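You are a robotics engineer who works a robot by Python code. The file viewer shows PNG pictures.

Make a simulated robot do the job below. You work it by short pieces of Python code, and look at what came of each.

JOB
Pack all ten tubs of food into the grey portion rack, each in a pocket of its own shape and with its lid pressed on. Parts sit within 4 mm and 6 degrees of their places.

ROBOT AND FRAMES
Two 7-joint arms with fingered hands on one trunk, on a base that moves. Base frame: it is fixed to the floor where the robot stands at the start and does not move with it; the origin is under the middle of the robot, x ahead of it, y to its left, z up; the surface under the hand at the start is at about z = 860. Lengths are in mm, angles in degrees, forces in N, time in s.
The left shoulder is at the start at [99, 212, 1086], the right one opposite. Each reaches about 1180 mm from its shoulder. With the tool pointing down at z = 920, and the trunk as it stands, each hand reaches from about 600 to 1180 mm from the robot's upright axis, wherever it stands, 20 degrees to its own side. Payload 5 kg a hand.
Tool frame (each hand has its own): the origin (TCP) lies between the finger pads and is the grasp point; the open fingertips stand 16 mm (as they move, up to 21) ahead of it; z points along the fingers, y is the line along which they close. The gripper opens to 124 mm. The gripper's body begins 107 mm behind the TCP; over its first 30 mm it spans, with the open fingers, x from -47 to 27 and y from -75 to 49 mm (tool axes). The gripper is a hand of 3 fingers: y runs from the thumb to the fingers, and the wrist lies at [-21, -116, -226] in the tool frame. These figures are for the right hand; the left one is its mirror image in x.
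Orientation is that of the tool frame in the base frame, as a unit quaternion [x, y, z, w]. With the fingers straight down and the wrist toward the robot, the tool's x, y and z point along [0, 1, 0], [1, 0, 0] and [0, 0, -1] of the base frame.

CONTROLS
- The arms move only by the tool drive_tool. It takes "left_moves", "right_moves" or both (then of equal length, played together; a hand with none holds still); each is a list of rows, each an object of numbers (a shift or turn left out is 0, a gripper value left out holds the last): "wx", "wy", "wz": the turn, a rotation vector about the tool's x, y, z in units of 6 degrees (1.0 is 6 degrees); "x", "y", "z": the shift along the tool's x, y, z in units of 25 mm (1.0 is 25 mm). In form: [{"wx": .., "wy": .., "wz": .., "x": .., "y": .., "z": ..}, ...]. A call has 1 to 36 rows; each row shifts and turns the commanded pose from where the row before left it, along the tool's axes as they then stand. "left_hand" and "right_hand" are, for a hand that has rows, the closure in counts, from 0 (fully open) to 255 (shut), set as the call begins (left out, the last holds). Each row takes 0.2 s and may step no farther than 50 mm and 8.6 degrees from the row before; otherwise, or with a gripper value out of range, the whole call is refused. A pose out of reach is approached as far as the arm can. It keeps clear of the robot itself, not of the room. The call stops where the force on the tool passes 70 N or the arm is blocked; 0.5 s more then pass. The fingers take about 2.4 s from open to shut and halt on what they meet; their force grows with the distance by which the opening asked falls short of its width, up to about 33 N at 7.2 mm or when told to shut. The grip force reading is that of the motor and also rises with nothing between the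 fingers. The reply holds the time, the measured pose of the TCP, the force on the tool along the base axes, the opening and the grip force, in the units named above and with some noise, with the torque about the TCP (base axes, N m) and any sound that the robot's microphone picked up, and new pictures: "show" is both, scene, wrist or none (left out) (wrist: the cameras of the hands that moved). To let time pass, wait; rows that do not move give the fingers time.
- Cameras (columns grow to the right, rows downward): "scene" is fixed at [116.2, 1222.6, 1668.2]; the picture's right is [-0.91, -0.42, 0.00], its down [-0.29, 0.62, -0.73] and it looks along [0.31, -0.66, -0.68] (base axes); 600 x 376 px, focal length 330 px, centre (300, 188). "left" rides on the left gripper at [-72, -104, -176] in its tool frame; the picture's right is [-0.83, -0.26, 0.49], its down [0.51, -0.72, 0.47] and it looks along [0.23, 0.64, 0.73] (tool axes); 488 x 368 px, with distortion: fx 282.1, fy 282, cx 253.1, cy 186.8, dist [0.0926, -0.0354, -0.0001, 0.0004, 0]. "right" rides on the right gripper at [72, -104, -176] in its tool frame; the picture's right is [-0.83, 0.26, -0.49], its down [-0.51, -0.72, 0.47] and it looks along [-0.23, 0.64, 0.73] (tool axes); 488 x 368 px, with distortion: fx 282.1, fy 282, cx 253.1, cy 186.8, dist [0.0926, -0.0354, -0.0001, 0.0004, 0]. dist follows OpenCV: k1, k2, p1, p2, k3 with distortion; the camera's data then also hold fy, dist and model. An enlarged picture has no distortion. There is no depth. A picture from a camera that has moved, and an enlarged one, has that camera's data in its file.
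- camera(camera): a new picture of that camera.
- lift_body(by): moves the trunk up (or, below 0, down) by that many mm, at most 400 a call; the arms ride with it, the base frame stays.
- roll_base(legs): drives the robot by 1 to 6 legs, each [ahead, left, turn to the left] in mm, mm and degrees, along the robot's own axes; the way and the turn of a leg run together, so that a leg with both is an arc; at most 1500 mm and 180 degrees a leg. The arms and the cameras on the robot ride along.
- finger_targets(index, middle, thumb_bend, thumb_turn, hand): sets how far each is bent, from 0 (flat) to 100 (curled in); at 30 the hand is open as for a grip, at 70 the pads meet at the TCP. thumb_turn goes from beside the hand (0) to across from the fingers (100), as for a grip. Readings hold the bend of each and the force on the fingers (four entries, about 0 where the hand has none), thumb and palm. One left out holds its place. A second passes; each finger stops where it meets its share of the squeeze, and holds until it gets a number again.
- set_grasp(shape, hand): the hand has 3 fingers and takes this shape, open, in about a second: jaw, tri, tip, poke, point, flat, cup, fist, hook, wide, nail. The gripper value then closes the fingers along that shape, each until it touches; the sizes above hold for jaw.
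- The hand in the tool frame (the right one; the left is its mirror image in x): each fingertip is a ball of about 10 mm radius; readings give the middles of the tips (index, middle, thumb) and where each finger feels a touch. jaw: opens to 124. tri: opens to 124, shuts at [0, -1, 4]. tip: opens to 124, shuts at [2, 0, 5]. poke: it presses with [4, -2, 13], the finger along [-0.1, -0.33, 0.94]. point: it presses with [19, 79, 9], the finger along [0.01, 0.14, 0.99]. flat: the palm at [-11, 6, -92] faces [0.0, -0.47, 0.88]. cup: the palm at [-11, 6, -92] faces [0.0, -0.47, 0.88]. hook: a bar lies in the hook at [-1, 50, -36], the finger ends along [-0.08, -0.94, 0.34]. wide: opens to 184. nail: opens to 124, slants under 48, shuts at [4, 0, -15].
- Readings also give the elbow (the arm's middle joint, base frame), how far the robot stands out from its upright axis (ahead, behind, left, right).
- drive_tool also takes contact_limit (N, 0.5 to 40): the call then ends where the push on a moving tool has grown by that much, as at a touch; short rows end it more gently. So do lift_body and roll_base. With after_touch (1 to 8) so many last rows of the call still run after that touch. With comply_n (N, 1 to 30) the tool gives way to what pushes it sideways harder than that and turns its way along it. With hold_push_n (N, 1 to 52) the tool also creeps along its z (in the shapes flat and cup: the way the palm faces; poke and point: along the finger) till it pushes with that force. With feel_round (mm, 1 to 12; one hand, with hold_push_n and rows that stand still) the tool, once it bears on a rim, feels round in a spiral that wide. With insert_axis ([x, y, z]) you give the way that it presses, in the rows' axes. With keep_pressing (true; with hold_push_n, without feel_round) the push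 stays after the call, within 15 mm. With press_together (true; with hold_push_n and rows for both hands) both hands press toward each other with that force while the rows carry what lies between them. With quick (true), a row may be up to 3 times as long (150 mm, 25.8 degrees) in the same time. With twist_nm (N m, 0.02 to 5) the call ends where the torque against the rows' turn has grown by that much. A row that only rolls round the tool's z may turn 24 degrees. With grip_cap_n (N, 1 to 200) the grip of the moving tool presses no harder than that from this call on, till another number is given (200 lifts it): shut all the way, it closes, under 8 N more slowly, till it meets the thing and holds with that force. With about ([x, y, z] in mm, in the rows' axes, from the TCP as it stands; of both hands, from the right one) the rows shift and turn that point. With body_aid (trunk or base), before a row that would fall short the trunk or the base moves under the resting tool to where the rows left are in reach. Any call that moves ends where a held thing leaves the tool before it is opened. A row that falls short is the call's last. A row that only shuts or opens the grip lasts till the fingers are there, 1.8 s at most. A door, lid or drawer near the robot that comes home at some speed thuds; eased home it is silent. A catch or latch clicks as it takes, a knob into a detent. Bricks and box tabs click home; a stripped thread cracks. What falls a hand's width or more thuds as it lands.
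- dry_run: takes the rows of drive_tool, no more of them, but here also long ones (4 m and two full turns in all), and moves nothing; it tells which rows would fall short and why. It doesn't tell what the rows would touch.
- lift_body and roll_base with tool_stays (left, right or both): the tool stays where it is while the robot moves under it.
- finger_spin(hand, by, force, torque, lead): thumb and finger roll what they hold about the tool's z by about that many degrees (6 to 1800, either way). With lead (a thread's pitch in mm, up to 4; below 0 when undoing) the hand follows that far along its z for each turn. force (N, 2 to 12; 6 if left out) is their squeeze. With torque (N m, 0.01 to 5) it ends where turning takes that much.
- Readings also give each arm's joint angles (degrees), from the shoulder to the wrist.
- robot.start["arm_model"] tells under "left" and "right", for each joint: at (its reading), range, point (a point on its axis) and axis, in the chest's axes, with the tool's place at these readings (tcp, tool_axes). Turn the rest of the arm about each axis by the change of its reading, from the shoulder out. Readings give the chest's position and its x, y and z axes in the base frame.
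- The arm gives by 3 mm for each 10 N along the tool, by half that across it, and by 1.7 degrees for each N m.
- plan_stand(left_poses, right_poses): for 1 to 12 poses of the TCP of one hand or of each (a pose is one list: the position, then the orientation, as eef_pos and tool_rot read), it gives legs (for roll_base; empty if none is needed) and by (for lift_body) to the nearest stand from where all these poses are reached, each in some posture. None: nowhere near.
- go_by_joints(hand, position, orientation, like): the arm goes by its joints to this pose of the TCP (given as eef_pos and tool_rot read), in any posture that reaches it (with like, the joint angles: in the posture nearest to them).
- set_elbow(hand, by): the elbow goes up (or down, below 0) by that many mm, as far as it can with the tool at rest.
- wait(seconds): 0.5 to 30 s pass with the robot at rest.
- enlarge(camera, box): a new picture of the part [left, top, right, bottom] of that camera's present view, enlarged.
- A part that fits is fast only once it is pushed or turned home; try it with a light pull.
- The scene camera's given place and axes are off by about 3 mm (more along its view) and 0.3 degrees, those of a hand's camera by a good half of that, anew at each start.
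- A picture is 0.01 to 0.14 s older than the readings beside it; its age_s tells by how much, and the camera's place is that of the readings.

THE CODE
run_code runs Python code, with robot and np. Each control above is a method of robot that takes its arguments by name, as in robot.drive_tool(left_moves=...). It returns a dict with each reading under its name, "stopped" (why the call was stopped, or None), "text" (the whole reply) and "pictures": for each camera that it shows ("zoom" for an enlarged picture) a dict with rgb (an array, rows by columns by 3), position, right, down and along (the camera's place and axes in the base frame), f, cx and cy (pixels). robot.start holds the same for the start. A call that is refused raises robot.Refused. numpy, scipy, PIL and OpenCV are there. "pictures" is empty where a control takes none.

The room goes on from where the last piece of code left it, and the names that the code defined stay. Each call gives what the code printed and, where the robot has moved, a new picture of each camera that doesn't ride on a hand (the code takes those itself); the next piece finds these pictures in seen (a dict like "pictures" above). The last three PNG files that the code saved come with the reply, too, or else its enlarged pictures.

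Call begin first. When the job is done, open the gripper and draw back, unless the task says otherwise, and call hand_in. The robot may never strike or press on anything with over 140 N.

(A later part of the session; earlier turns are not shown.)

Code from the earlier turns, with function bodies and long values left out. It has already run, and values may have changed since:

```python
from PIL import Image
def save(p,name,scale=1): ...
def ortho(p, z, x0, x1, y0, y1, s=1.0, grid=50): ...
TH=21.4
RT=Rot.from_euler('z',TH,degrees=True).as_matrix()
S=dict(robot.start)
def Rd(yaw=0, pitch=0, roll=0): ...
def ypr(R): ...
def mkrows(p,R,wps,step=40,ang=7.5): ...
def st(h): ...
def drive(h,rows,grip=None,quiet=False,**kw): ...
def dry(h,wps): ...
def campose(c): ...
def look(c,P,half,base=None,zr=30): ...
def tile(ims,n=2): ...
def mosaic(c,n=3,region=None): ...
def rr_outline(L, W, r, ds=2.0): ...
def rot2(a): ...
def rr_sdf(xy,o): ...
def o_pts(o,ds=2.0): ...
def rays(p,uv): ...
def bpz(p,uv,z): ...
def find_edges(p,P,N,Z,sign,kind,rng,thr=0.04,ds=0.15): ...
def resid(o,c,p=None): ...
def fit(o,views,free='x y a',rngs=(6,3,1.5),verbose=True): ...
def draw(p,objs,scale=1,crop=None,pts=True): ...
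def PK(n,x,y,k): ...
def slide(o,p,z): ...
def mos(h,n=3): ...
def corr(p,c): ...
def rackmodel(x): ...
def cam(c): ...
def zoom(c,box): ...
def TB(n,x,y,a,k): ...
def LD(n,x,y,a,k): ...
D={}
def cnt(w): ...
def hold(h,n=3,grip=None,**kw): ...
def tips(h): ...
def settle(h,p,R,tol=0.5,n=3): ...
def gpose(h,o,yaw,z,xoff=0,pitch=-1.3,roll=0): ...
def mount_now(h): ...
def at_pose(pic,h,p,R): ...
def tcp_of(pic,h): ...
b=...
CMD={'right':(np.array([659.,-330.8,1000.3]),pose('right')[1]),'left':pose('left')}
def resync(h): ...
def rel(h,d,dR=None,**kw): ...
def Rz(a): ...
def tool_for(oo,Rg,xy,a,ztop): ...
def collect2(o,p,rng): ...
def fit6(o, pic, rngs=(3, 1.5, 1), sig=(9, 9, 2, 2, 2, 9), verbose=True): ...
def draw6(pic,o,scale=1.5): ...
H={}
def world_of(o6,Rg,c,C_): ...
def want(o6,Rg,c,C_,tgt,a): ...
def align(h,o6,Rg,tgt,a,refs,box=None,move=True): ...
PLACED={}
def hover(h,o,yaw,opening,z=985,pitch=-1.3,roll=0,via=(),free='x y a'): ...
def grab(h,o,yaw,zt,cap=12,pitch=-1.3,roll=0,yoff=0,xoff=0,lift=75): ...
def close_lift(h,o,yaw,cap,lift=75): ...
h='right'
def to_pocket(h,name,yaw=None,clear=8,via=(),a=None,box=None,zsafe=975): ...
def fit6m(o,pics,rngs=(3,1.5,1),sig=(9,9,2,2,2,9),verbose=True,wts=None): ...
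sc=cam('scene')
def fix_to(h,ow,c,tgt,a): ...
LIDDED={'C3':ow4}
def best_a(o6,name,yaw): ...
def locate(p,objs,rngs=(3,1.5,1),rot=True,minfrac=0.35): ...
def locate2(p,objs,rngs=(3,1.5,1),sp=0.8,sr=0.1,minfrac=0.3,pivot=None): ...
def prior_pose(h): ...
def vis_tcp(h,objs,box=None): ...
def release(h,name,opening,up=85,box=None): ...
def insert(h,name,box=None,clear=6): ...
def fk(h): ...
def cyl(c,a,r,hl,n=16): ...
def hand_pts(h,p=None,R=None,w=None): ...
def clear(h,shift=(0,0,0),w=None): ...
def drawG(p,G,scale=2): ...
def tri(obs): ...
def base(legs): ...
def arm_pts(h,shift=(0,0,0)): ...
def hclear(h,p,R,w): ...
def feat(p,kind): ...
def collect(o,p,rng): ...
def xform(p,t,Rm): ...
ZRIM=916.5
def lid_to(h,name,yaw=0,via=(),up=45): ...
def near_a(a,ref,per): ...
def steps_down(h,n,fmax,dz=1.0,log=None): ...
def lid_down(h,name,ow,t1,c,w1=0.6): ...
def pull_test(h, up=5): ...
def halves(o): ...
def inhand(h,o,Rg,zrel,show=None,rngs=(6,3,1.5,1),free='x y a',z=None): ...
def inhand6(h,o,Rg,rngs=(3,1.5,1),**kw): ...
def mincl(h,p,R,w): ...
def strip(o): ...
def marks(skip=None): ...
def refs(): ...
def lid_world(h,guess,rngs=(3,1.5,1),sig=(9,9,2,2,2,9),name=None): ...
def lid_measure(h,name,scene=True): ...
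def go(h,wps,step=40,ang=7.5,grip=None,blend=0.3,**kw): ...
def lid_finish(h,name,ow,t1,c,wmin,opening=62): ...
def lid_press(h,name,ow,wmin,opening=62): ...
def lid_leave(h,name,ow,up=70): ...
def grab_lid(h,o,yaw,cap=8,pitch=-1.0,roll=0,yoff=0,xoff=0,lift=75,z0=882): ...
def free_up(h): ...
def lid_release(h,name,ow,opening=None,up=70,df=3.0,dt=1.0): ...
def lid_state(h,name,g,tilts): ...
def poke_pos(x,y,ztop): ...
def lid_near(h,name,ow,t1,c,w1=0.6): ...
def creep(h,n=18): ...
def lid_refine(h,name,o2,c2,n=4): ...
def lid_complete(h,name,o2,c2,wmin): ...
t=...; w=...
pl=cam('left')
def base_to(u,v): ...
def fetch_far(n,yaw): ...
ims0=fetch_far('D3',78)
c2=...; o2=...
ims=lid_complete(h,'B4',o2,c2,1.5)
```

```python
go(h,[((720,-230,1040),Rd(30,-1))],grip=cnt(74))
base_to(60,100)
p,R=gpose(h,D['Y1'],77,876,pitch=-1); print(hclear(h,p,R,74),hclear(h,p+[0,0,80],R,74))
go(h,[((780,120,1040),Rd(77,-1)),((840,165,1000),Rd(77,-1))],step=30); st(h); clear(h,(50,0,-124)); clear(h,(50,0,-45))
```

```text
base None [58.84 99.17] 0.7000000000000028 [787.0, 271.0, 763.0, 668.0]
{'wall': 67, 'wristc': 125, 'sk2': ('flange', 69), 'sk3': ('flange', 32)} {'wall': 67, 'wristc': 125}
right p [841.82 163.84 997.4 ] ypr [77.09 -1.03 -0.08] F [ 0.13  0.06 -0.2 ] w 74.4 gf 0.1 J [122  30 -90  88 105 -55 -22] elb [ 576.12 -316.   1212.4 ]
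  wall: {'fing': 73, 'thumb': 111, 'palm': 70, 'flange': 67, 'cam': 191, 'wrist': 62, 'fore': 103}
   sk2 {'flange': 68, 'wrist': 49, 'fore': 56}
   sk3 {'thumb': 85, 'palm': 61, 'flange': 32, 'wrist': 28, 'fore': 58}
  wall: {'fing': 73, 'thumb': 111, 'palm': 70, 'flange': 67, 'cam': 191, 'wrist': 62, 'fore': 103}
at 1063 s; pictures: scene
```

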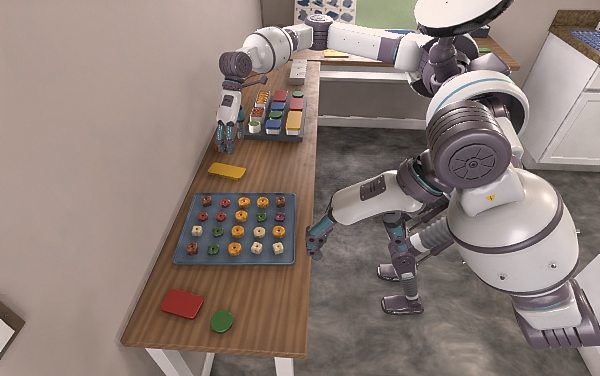

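```python
o,im1=hover(h,D['Y1'],77,74,z=960,pitch=-1); clear(h,(0,0,-84))
im2=grab_lid(h,o,o['a']+90,cap=8,lift=110)
if im2:
    Rg=H[h]['Rg']
    go(h,[((760,150,1010),Rz(70)@Rg),((730,60,1020),Rz(25)@Rg)],step=30,ang=6)
    base_to(20,-100)
    lid_to(h,'A3',0,via=[((760,-280,1000),Rg)])
    ow,t1,c,im=lid_measure(h,'A3')
    o2,c2,ims=lid_near(h,'A3',ow,t1,c)
    tile([im1,im2]+im[:2]+ims).save('a.png')
```

```text
right p [891.83 166.47 958.5 ] ypr [77.09 -1.13 -0.2 ] F [-0.58  0.44 -0.1 ] w 74.4 gf 0.1 J [119  26 -90  78 107 -56 -30] elb [ 587.26 -283.74 1190.4 ]
Y1 x=887.6 y=166.4 z=871.7 a=-12.7 L=136.0 W=59.9 r=11.3 h=11.7 | inl ['145/180'] med 0.07
  wall: {'fing': 72, 'thumb': 110, 'palm': 69, 'flange': 67, 'cam': 190, 'wrist': 61, 'fore': 109}
   sk2 {'flange': 69, 'wrist': 54, 'fore': 63}
   sk3 {'thumb': 85, 'palm': 62, 'flange': 32, 'wrist': 30, 'fore': 63}
  Fz [ 0.  -0.3  0.2 -0.2  0.2 -0.4 -0.3 -0.2  0.9  1.2  3.4] last [-0.16  0.18  3.44]
right p [884.98 168.19 877.4 ] ypr [77.55 -0.8  -0.06] F [0.94 0.49 2.1 ] w 75.7 gf 0.1 J [113  26 -91  77 104 -51 -32] elb [ 585.38 -281.39 1144.9 ]
tips [872.94 873.37 873.34]
right p [887.07 166.94 876.  ] ypr [77.55 -0.69 -0.05] F [-0.93 -2.1   3.3 ] w 53.3 gf 7.9 J [113  26 -91  77 104 -51 -32] elb [ 585.93 -283.01 1144.4 ]
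[4.8, 3.2, 0.0, 0.0, 11.3, 0.0] [[10.0, 24.8, 5.6], [-15.3, 25.5, 4.6], [0.9, -40.0, 7.8]]
Y1 x=-0.4 y=-2.9 z=-1.5 a=-90.8 L=136.0 W=59.9 r=11.3 h=11.7 | inl ['60/180'] med 0.03
weight [-0.03, 0.38, -0.14] [5.1, 3.5, 0.1, 0.0, 8.6, 0.0]
  fit6 Y1 t [ 0.   -2.76 -1.66] a -91.01 tilt_y 0.56 tilt_x -0.73 inl 62/180 med 0.04
base None [ 18.02 -97.07] 0.9000000000000021 [754.0, 272.0, 763.0, 616.0]
right p [ 824.94 -316.63  977.4 ] ypr [ 1.19 -0.54  0.22] F [-0.15  0.17  0.2 ] w 52.6 gf 8.0 J [ 128   54 -101  107   61  -63   61] elb [ 410.65 -669.17 1244.7 ]
  vis: ['rack', 'M2', 'B2', 'D3'] med 0.23 corr [-0.92 -0.33 -0.52 -0.05  0.01  0.09]
  fit6m Y1 t [ 820.07 -320.99  974.32] a -89.92 tilt_y 13.91 tilt_x 0.44 ['83/180 0.11', '55/180 0.58']
L1 x=822.2 y=-318.8 z=916.5 a=89.9 L=129.0 W=53.1 r=7.9 | inl ['41/172'] med 0.03
L1 x=822.4 y=-320.7 z=916.5 a=89.8 L=129.0 W=53.1 r=7.9 | inl ['124/172'] med 0.23
  earlier 822.5 -320.7 89.8
  in hand [-2.13 -2.62 -0.31] was [ 0.   -2.76 -1.66]
  move [2.12 1.43 0.47] rot [ -0.47 -13.91  -0.31]
STOPPED: stopped in row 12 (right hand): the force on the tool changed by as much as was asked; the commanded pose now lies on the row's line, as far along as the tool got
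  vis: ['rack', 'M2', 'B2', 'D3'] med 0.22 corr [-0.82  0.07 -0.79 -0.08  0.01  0.08]
  fit6m Y1 t [ 822.81 -320.18  930.03] a -89.36 tilt_y -10.49 tilt_x 1.09 ['64/180 0.09', '90/180 0.32']
  near: lid - tub [ 0.49 -0.63] z 1.8
at 1095 s; pictures: scene, a.png
```

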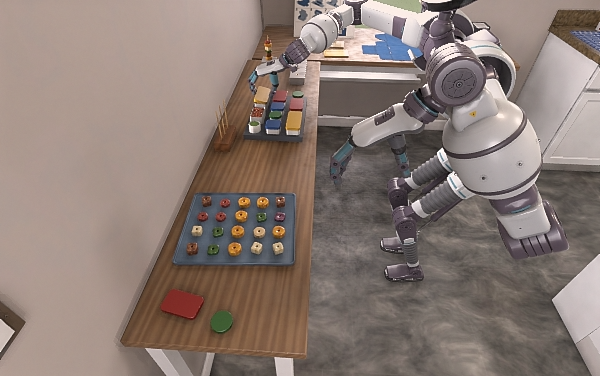

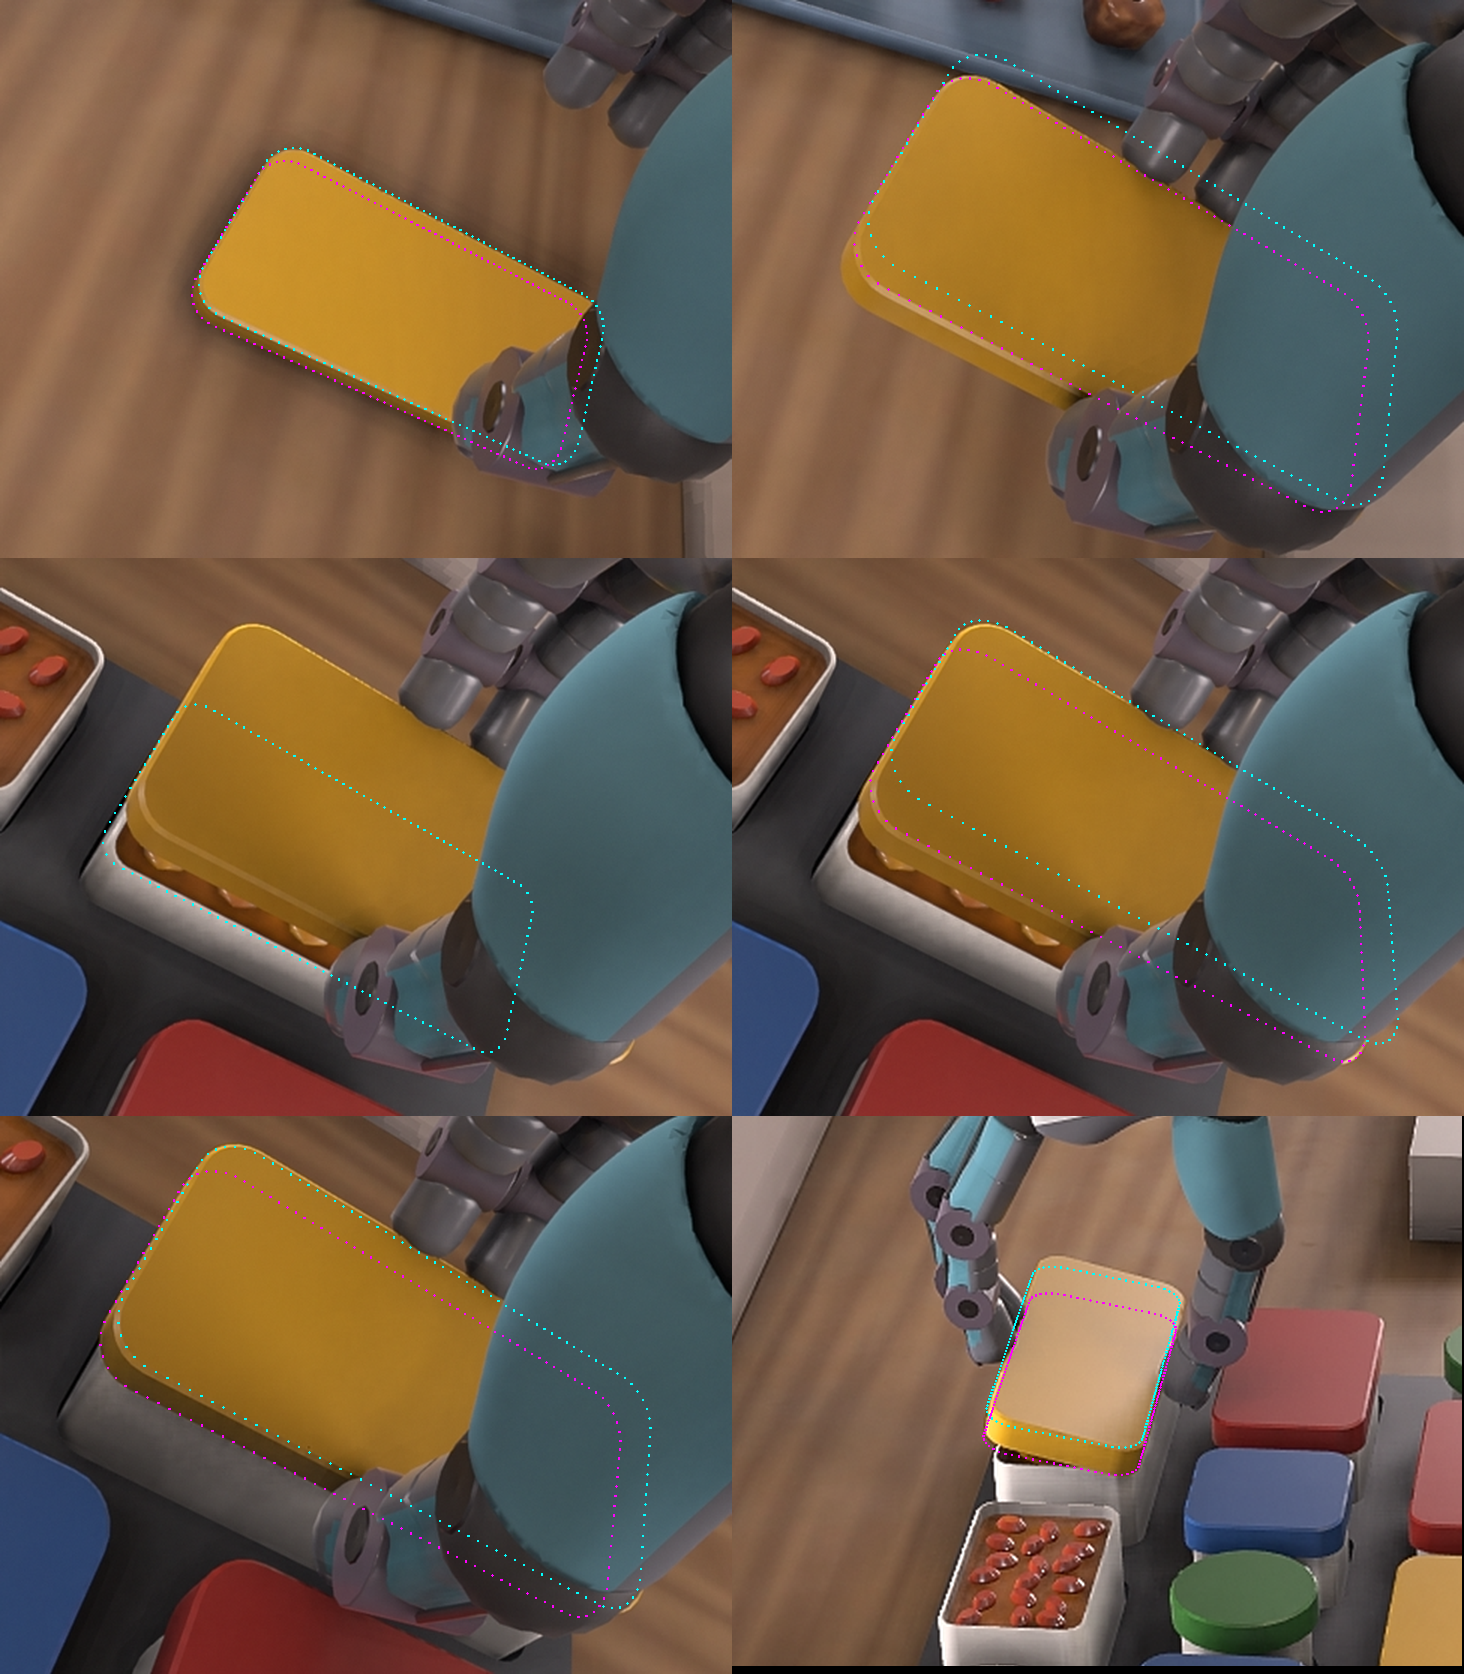

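```python
import inspect
print(H['right'])
print(CMD['right'])
print(st('right') if 'st' in globals() else '')
```

```text
{'o': {'name': 'Y1', 'x': np.float64(0.0010887327438443006), 'y': np.float64(-2.755993191671353), 'z': np.float64(-1.6623331739338265), 'h': 11.7, 'a': np.float64(-91.00601292002953), 'W': 59.9, 'r': 11.3, 'mode': 'lid', 'kind': 'L', 'col': 'yellow', 'L': 136.0, 'Rm': array([[-0.02,  1.  ,  0.01],
       [-1.  , -0.02,  0.01],
       [ 0.01, -0.01,  1.  ]]), 't6': array([ 0.  , -2.76, -1.66]), 'tilt': array([ 0.56, -0.73]), 'med': np.float64(0.04393974498401931), 'ninl': np.int64(62)}, 'Rg': array([[-0.  ,  1.  ,  0.01],
       [ 1.  ,  0.  , -0.  ],
       [-0.  ,  0.01, -1.  ]]), 'z0': np.float64(940.8), 'xy': array([ 822.32, -319.55]), 'a': -90.17272736531655}
(array([ 825.4 , -315.17,  940.8 ]), array([[-0.01,  0.97,  0.25],
       [ 1.  ,  0.02, -0.01],
       [-0.01,  0.25, -0.97]]))
right p [ 824.97 -315.46  940.6 ] ypr [  0.82 -14.56  -0.88] F [ 0.36 -0.46 -0.8 ] w 53.0 gf 8.2 J [ 121   57 -102  114   36  -59   76] elb [ 394.53 -683.16 1205.4 ]
None
at 1095 s; pictures: none, as the robot has not moved
```

```python
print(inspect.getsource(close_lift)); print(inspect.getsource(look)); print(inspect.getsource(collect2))
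h='right'
rel(h,(0,0,45),step=8,quiet=True)
p,R=CMD[h]
go(h,[(p,Rd(1,-0.6))],ang=4); hold(h,2); st(h)
b=cam(h); save(draw(b,[],1.5))
```

```text
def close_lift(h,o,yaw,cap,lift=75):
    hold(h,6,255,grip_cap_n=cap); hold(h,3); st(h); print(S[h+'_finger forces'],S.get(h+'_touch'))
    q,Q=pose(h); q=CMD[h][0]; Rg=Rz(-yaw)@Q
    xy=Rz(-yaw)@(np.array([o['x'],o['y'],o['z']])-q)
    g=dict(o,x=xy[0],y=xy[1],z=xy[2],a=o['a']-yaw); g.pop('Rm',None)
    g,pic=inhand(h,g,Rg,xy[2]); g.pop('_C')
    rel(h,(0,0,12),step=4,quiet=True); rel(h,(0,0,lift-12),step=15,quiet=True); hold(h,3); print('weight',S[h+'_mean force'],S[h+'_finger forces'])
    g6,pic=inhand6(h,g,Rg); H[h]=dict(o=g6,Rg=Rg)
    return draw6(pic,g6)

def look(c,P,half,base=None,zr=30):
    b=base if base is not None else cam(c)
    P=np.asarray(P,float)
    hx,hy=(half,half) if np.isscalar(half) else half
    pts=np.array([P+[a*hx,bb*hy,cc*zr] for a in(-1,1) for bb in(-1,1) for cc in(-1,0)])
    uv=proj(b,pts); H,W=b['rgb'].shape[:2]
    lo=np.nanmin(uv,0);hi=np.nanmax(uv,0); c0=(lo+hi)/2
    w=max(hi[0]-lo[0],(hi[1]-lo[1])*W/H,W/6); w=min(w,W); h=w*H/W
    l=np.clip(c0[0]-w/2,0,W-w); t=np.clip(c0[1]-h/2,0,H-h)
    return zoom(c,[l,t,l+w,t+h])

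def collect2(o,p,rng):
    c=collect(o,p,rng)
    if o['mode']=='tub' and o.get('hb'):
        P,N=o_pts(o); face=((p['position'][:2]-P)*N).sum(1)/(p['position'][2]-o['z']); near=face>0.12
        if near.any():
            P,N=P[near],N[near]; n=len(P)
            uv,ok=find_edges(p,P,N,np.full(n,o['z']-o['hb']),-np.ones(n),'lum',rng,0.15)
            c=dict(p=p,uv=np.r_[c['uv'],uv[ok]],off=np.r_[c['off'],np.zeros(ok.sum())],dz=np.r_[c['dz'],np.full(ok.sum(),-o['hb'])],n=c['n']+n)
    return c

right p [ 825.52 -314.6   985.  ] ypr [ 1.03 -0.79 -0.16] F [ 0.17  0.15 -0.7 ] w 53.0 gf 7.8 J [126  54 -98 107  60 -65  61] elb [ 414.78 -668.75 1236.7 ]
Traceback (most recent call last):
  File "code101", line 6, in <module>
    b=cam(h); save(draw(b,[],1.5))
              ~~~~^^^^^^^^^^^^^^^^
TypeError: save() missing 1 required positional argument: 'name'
at 1098 s; pictures: scene
```

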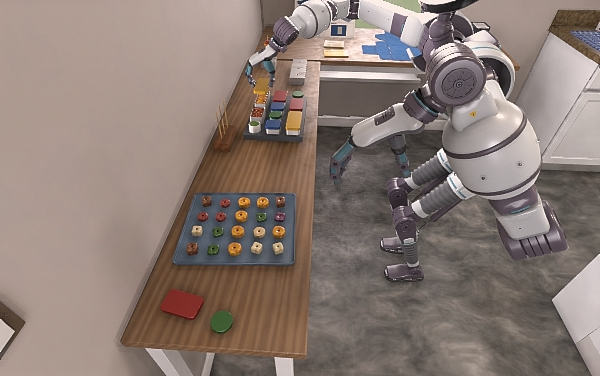

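```python
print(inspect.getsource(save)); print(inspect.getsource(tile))
o=H[h]['o']; Rg=H[h]['Rg']
res=[]
for gx,gz in [(-4.5,-4.5),(-2,-6),(0,-1.7)]:
    g=dict(o,x=gx,y=-2.7,z=gz,a=-91); g.pop('Rm',None)
    g6,pic=inhand6(h,g,Rg,rngs=(2,1.5,1))
    res.append((g6,pic))
save(draw6(res[0][1],res[0][0],2),'a.png'); save(draw6(res[2][1],res[2][0],2),'b.png')
from PIL import Image
Image.fromarray(res[0][1]['rgb']).resize((976,736)).save('c.png')
```

```text
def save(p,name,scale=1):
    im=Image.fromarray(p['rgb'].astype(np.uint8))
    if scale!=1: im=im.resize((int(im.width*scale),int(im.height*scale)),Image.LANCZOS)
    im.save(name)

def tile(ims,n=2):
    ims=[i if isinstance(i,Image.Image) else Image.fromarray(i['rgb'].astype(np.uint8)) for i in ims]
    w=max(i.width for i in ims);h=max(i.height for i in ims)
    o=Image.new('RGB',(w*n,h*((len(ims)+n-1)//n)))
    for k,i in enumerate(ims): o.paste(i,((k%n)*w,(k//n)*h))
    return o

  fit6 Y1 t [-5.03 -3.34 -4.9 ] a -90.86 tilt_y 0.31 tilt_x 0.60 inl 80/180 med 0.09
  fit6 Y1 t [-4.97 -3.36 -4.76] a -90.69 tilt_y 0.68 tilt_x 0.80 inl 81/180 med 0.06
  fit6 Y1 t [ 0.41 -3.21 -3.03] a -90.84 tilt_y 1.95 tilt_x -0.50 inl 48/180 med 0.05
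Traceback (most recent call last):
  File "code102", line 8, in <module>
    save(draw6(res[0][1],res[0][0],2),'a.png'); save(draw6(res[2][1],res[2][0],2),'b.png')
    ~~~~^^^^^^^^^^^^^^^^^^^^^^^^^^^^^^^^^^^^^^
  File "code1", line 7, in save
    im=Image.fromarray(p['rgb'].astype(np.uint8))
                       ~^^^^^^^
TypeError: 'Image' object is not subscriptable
at 1098 s; pictures: 1587_zoom.png, 1589_zoom.png, 1591_zoom.png
```

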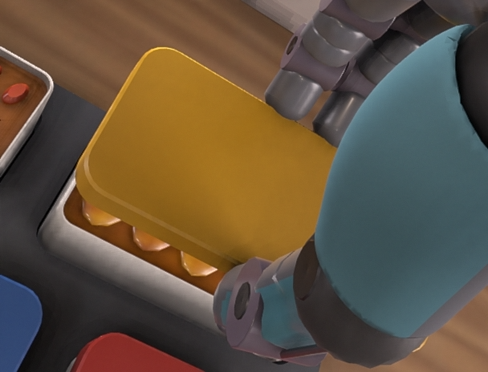

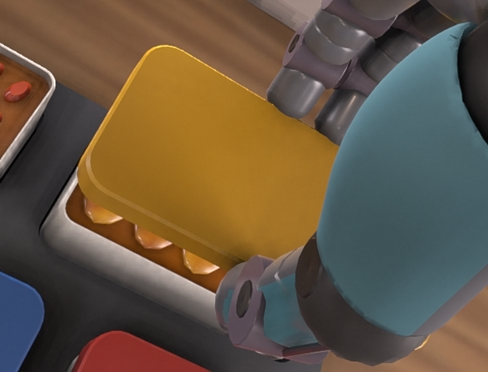

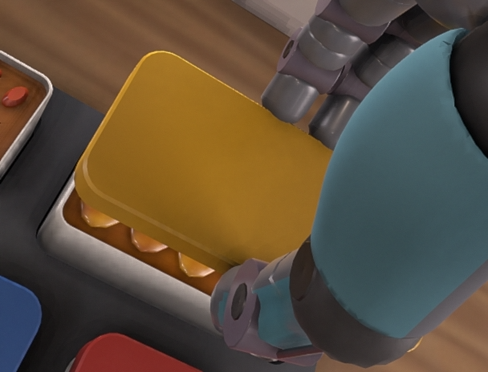

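```python
H[h]['o']=res[1][0]
draw6(res[1][1],res[1][0],2).save('a.png')
lid_to(h,'A3',0)
ow,t1,c,im=lid_measure(h,'A3')
tile(im).save('b.png')
```

```text
right p [ 826.73 -317.55  979.  ] ypr [ 0.46 -0.7  -0.22] F [1.22 0.38 0.1 ] w 53.0 gf 7.7 J [126  54 -99 106  60 -64  61] elb [ 414.55 -669.09 1236.6 ]
  vis: ['rack', 'M2', 'L1', 'B2', 'D3'] med 0.24 corr [-1.19 -0.17 -0.66 -0.04  0.02  0.07]
  fit6m Y1 t [ 821.5  -321.31  972.59] a -89.99 tilt_y 0.14 tilt_x 0.26 ['72/180 0.09', '108/180 0.27']
L1 x=823.9 y=-318.9 z=916.5 a=89.8 L=129.0 W=53.1 r=7.9 | inl ['47/172'] med 0.07
L1 x=824.1 y=-320.4 z=916.5 a=89.8 L=129.0 W=53.1 r=7.9 | inl ['129/172'] med 0.15
  earlier 822.5 -320.7 89.8
  in hand [-4.56 -3.35 -4.64] was [-4.97 -3.36 -4.76]
at 1100 s; pictures: scene, a.png, b.png
```

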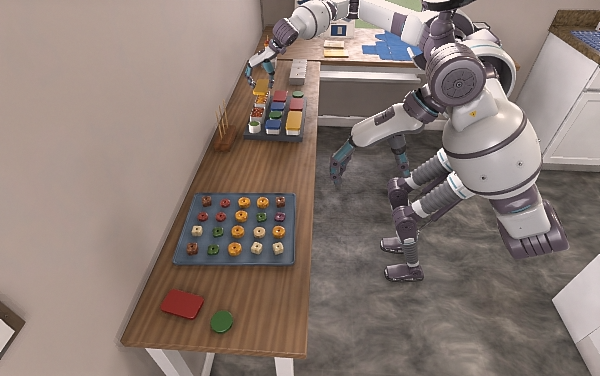

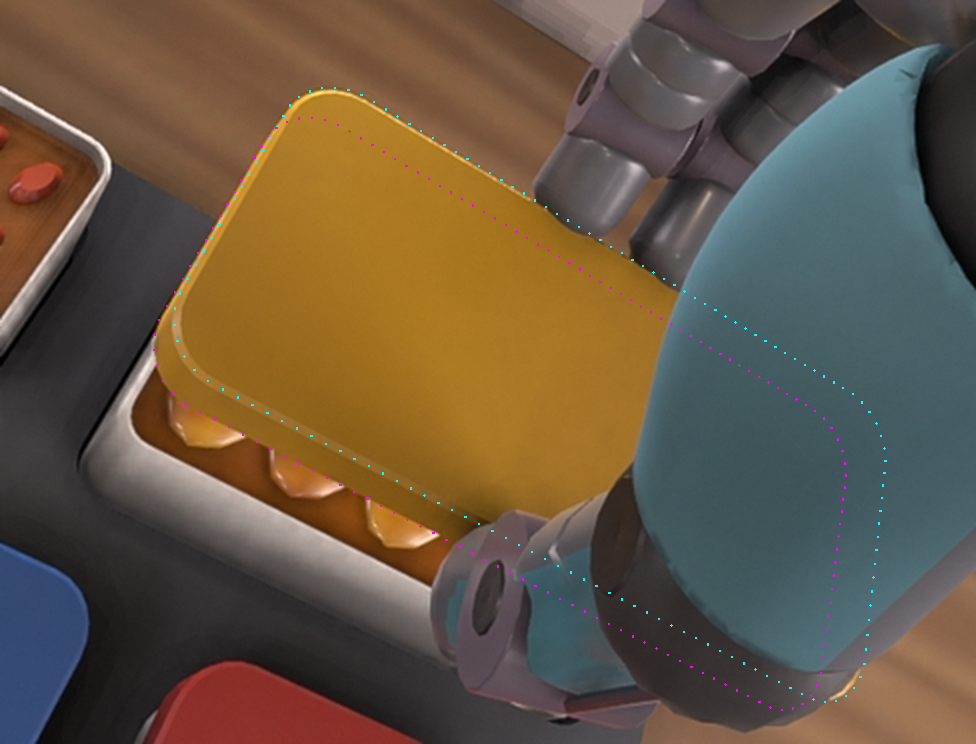

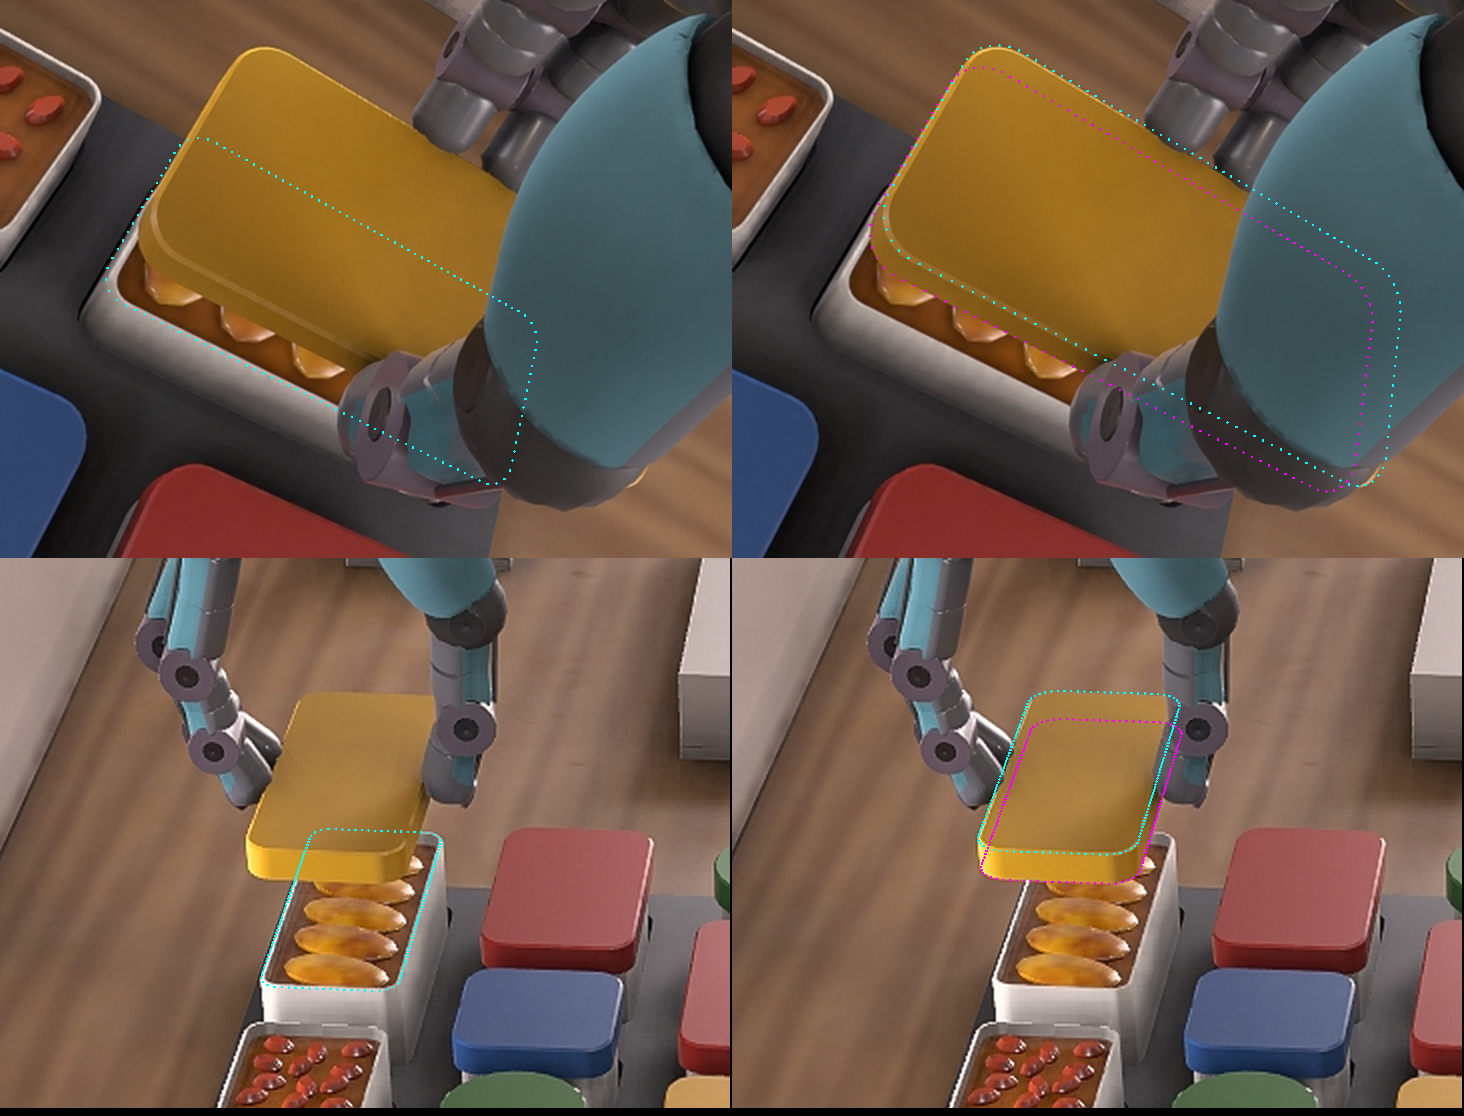

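```python
tb=PLACED['A3']
c,C_,z2=vis_tcp(h,marks(),[20,90,390,368])
b=at_pose(cam(h),h,c,C_)
pic=at_pose(look(h,(815,-290,ZRIM),(22,38),base=b,zr=5),h,c,C_)
zsc=look('scene',(824,-320,ZRIM),(35,70),sc,5)
outs=[]
for y0 in (-319,-321):
    t=fit(dict(tb,x=823.5,y=y0,z=ZRIM),[pic],'x y a',(1.5,1,0.8)); t.pop('_C'); outs.append(t)
t2=fit(dict(tb,x=823.5,z=ZRIM),[zsc],'x y a',(3,2,1.5)); t2.pop('_C')
draw(pic,[outs[1]],2.5).save('a.png'); draw(zsc,[t2],2).save('b.png')
for n in ['B3','B4','C2']:
    L_=LIDDED[n]; print(n,L_['x'],L_['y'],L_['z'])
    zs=look('scene',(L_['x'],L_['y'],919),45,sc,10)
    fit6m(dict(L_,Rm=Rz(L_['a'])),[zs],(2,1.5,1),(3,3,0.05,0.05,0.05,2))
```

```text
vis: ['rack', 'M2', 'L1', 'B2', 'D3'] med 0.25 corr [-1.18 -0.16 -0.65 -0.04  0.02  0.07]
L1 x=823.8 y=-318.6 z=916.5 a=89.9 L=129.0 W=53.1 r=7.9 | inl ['40/172'] med 0.02
L1 x=823.8 y=-320.7 z=916.5 a=90.0 L=129.0 W=53.1 r=7.9 | inl ['52/172'] med 0.04
L1 x=824.1 y=-320.4 z=916.5 a=89.7 L=129.0 W=53.1 r=7.9 | inl ['131/172'] med 0.15
B3 742.1299864348384 -241.2560129577323 919.1423656604471
  fit6m B2 t [ 742.26 -241.54  919.14] a -90.29 tilt_y 0.00 tilt_x 0.04 ['104/104 0.10']
B4 741.5945363423156 -338.32545123921784 919.6982821799929
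  fit6m D3 t [ 741.59 -338.71  919.69] a -89.84 tilt_y -0.01 tilt_x 1.11 ['139/142 0.15']
C2 658.127464863727 -266.88730450569136 918.9899900180283
  fit6m D1 t [ 658.2  -267.25  918.99] a 90.02 tilt_y -0.01 tilt_x 0.08 ['142/142 0.10']
at 1100 s; pictures: a.png, b.png
```

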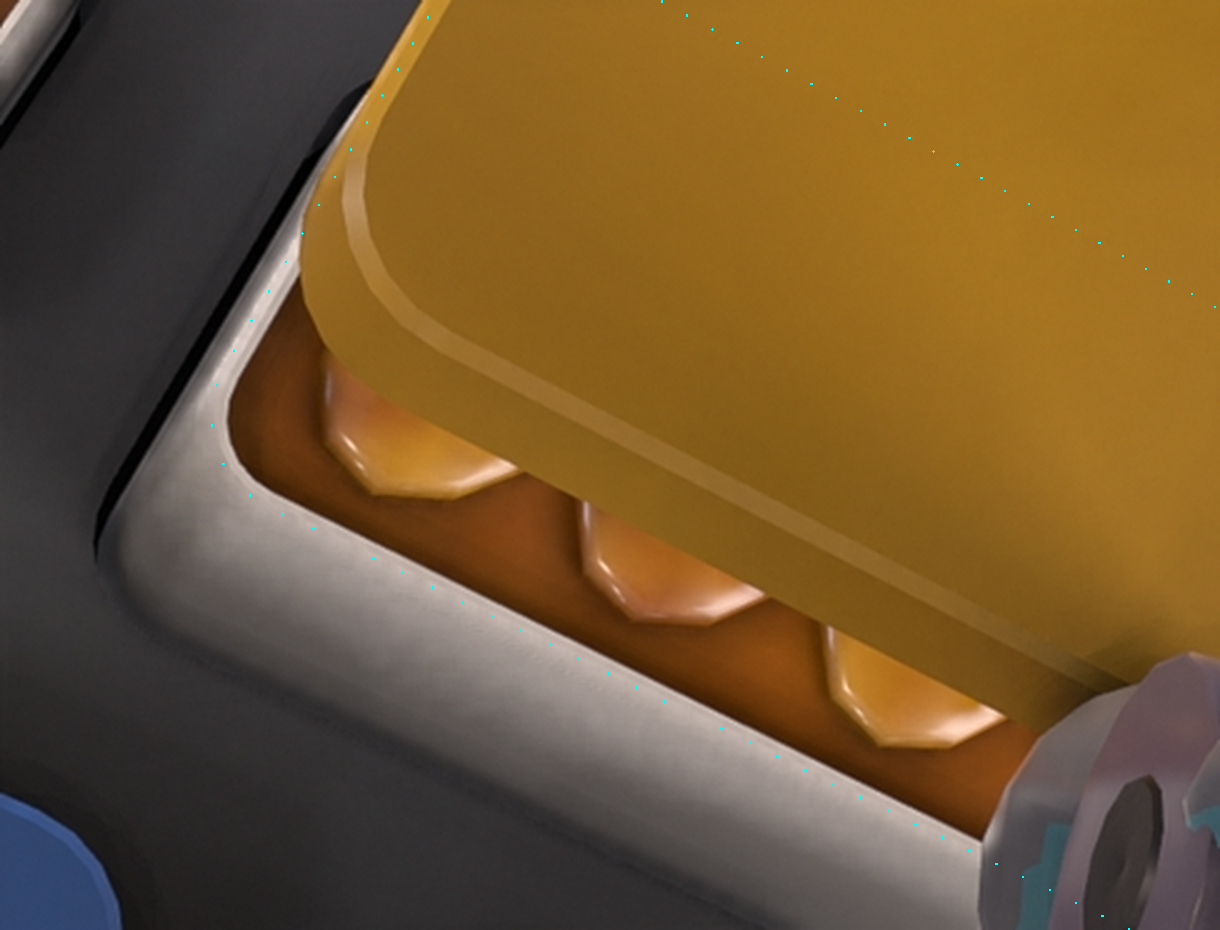

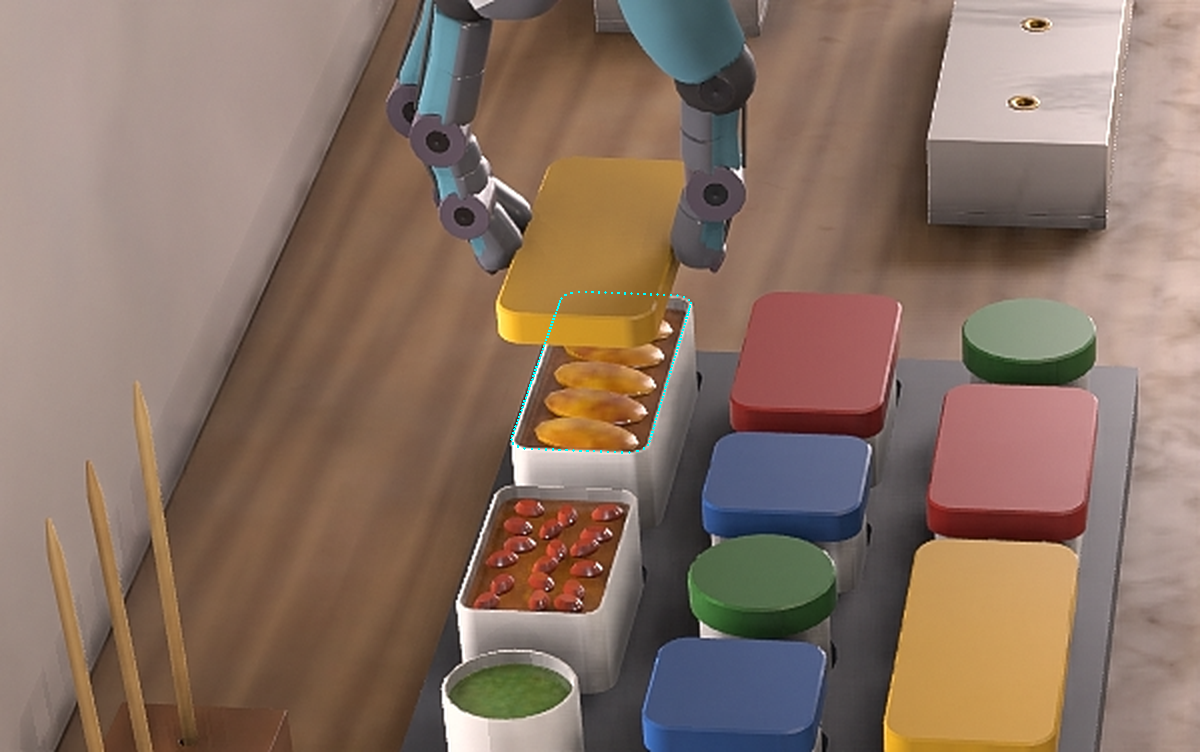

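```python
PLACED['A3']=dict(PLACED['A3'],x=823.9,y=-320.5,a=89.85)
t1=dict(PLACED['A3'])
assert np.abs(ow['tilt']).max()<3
o2,c2,ims=lid_near(h,'A3',ow,t1,c)
tile(ims).save('a.png')
```

```text
move [ 2.39  0.82 -0.  ] rot [-0.26 -0.14 -0.16]
  vis: ['rack', 'M2', 'B2', 'D3'] med 0.24 corr [-1.24 -0.1  -1.09 -0.06  0.01  0.09]
  fit6m Y1 t [ 823.91 -320.55  929.07] a -90.26 tilt_y 0.11 tilt_x 0.43 ['90/180 0.07', '128/180 0.20']
  near: lid - tub [ 0.01 -0.05] z 0.9
at 1103 s; pictures: scene, a.png
```

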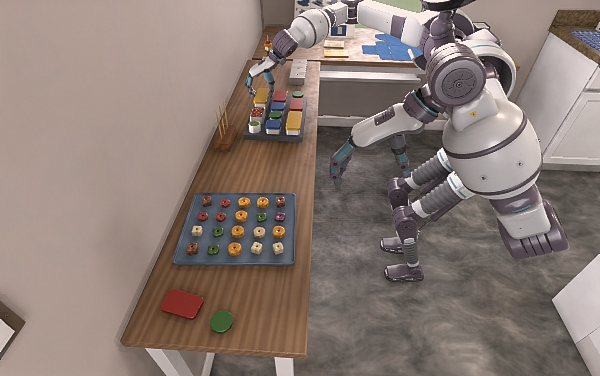

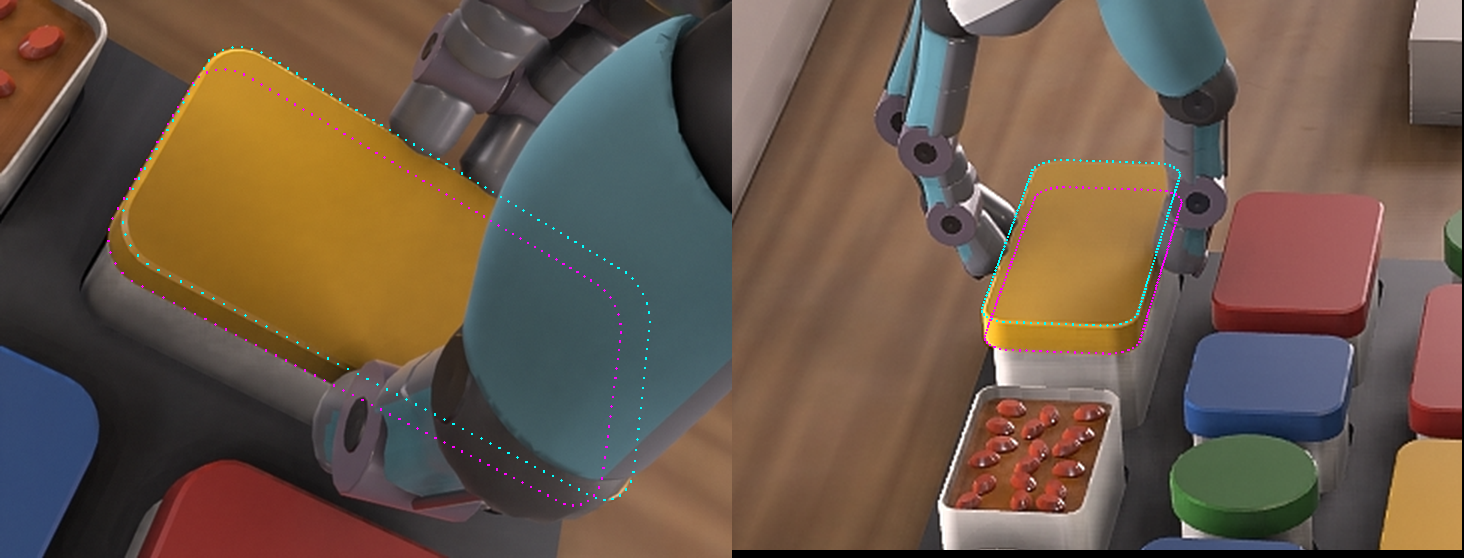

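```python
ims=lid_complete(h,'A3',o2,c2,1.5)
if ims: tile(ims).save('a.png')
```

```text
Fz [-0.4 -0.4  0.1 -0.  -0.3  0.2  0.3  0.   0.   0.1  0.1  1.   3.5  5.   4.7  6.5] last [ 0.39 -0.38  6.52] travel 13.2
  Fz [ 6.1  8.1  9.7 10.9 11.2 12.3 14.7 15.5 16.8 17.7] last [-1.37 -0.33 17.73]
  [9.7, 5.5, 0.0, 0.0, 16.7, 0.0] 52.7 travel 15.9
  pull: bears 2.48 N
STOPPED: stopped in row 12 (right hand): the force on the tool changed by as much as was asked; the commanded pose now lies on the row's line, as far along as the tool got
  back down [0.02, -0.42, 1.27]
  bend [55.0, 55.0, 52.0, 100.0] [[8.4, 32.7, 5.5], [-14.8, 32.5, 4.5], [0.4, -43.0, 3.3]] [5.1, 2.8, 0.1, 0.0, 7.6, 0.0]
  after [52.0, 52.0, 50.0, 100.0] [[8.4, 37.7, 4.8], [-14.9, 36.8, 4.5], [-0.3, -43.2, 3.0]] [0.0, 0.1, 0.1, 0.0, 2.1, 0.0] [-1.43, -0.59, 0.44] [None, None, [0.0, -33.7, 3.6]]
  STILL TOUCHING
at 1144 s; pictures: scene, a.png
```

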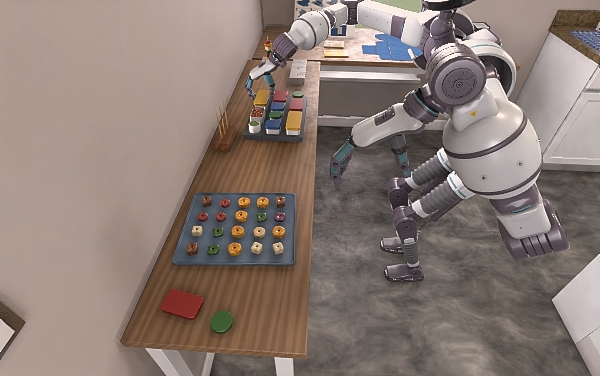

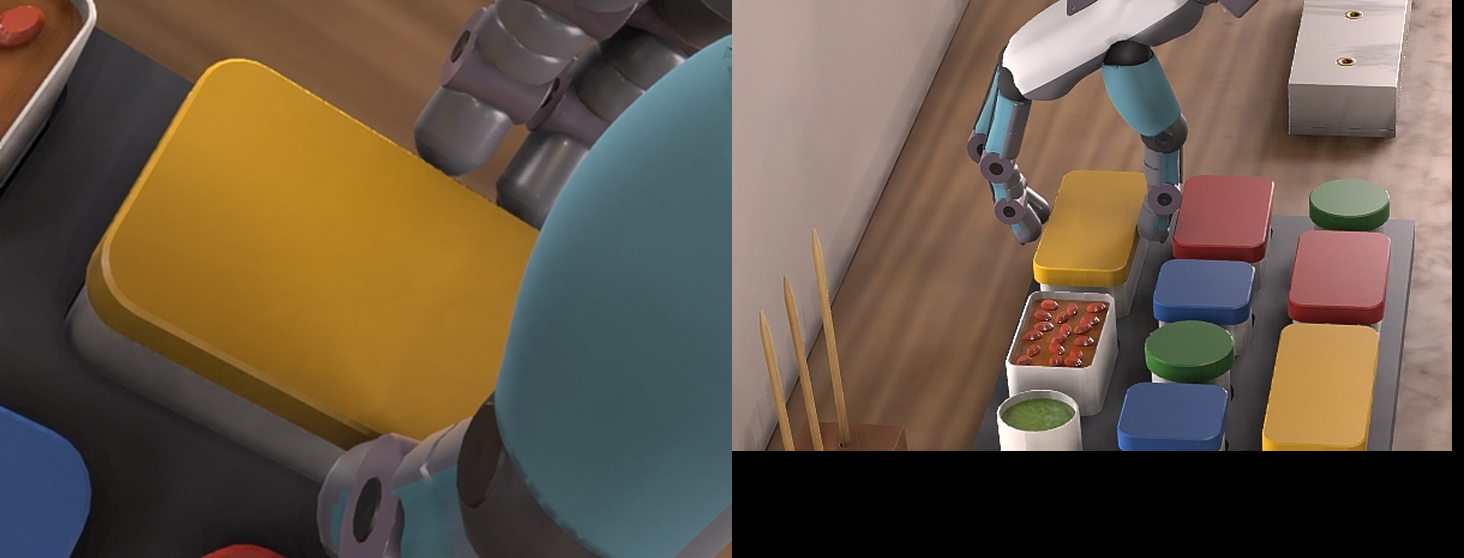

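```python
rel(h,(-1,0,0),quiet=True); hold(h,3); print(S[h+'_finger forces'],S[h+'_mean force'],S.get(h+'_touch'))
if max(S[h+'_finger forces'])<1.5:
    ims=lid_leave(h,'A3',H[h]['o2'])
    if ims: tile(ims).save('a.png')
```

```text
[0.1, 0.0, 0.0, 0.0, 0.6, 0.0] [-1.27, -0.47, 0.22] [None, None, [0.1, -34.4, 3.8]]
  vis: ['rack', 'M2', 'B2', 'D3'] med 0.30 corr [-1.54  0.11 -0.83 -0.05  0.03  0.1 ]
  fit6m Y1 t [ 824.37 -320.12  919.08] a -90.27 tilt_y 0.71 tilt_x 0.12 ['144/180 0.07', '169/180 0.18']
  lid off pocket 1.5 -0.1 top 919.1
at 1148 s; pictures: scene, a.png
```

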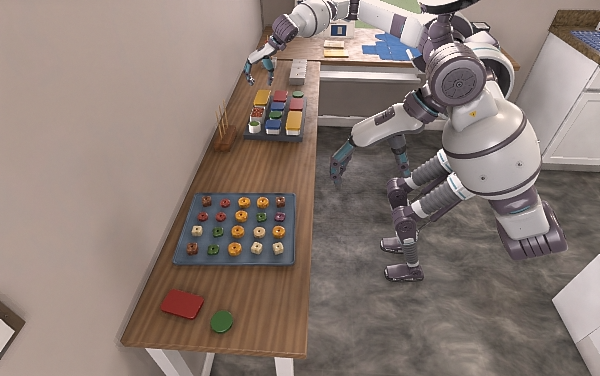

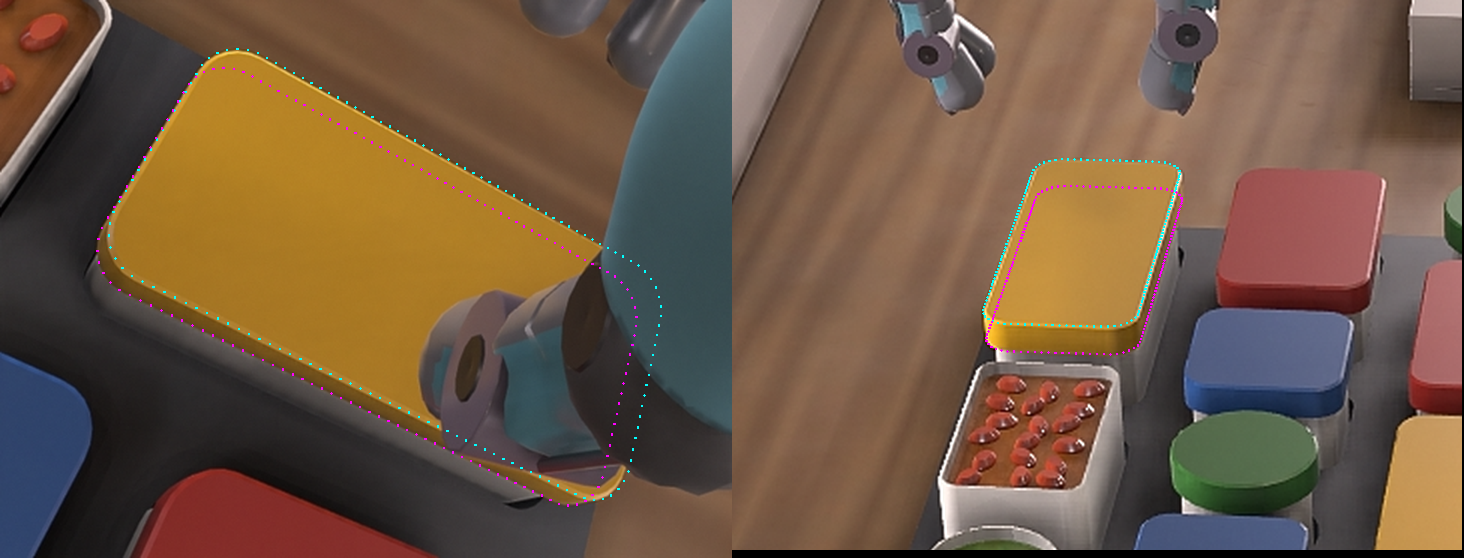

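```python
p,R=CMD[h]; b=S['robot x, y, heading']; bv=(RT.T@[b[0],b[1],0])[1]
go(h,[(p+[0,0,25],R),((700,bv-100,1030),Rd(30,-1))],grip=cnt(74))
base_to(20,600)
st(h); print(D['D2'],D['G3'])
pp,RR=gpose(h,D['D2'],78,955,pitch=-1)
print(dry(h,[(pp,RR),(pp-[0,0,80],RR)]))
```

```text
base None [ 17.79 598.47] 0.5 [768.0, 271.0, 763.0, 659.0]
right p [ 703.54  495.34 1028.8 ] ypr [29.81 -1.02 -0.13] F [-0.89 -0.08 -0.8 ] w 72.7 gf 0.0 J [129  54 -94 122  70 -61  45] elb [ 411.24   20.78 1248.1 ]
{'name': 'D2', 'x': 879.5155423673152, 'y': 695.84989516063, 'z': 871.7, 'h': 11.7, 'a': -11.810015602446533, 'W': 59.9, 'r': 11.3, 'mode': 'lid', 'kind': 'M', 'col': 'red', 'L': 97.9} {'name': 'G3', 'x': 767.2277324849147, 'y': 734.7588907832329, 'z': 871.7, 'h': 11.7, 'a': 0, 'W': 53.4, 'r': 10.0, 'mode': 'lid', 'kind': 'R', 'col': 'green', 'round': True}
every row is in reach
right fingertips at the last pose, as now bent (base frame): [[547.0, 1013.0, 870.0], [571.0, 1017.0, 870.0], [571.0, 921.0, 870.0]]
at 1156 s; pictures: scene
```

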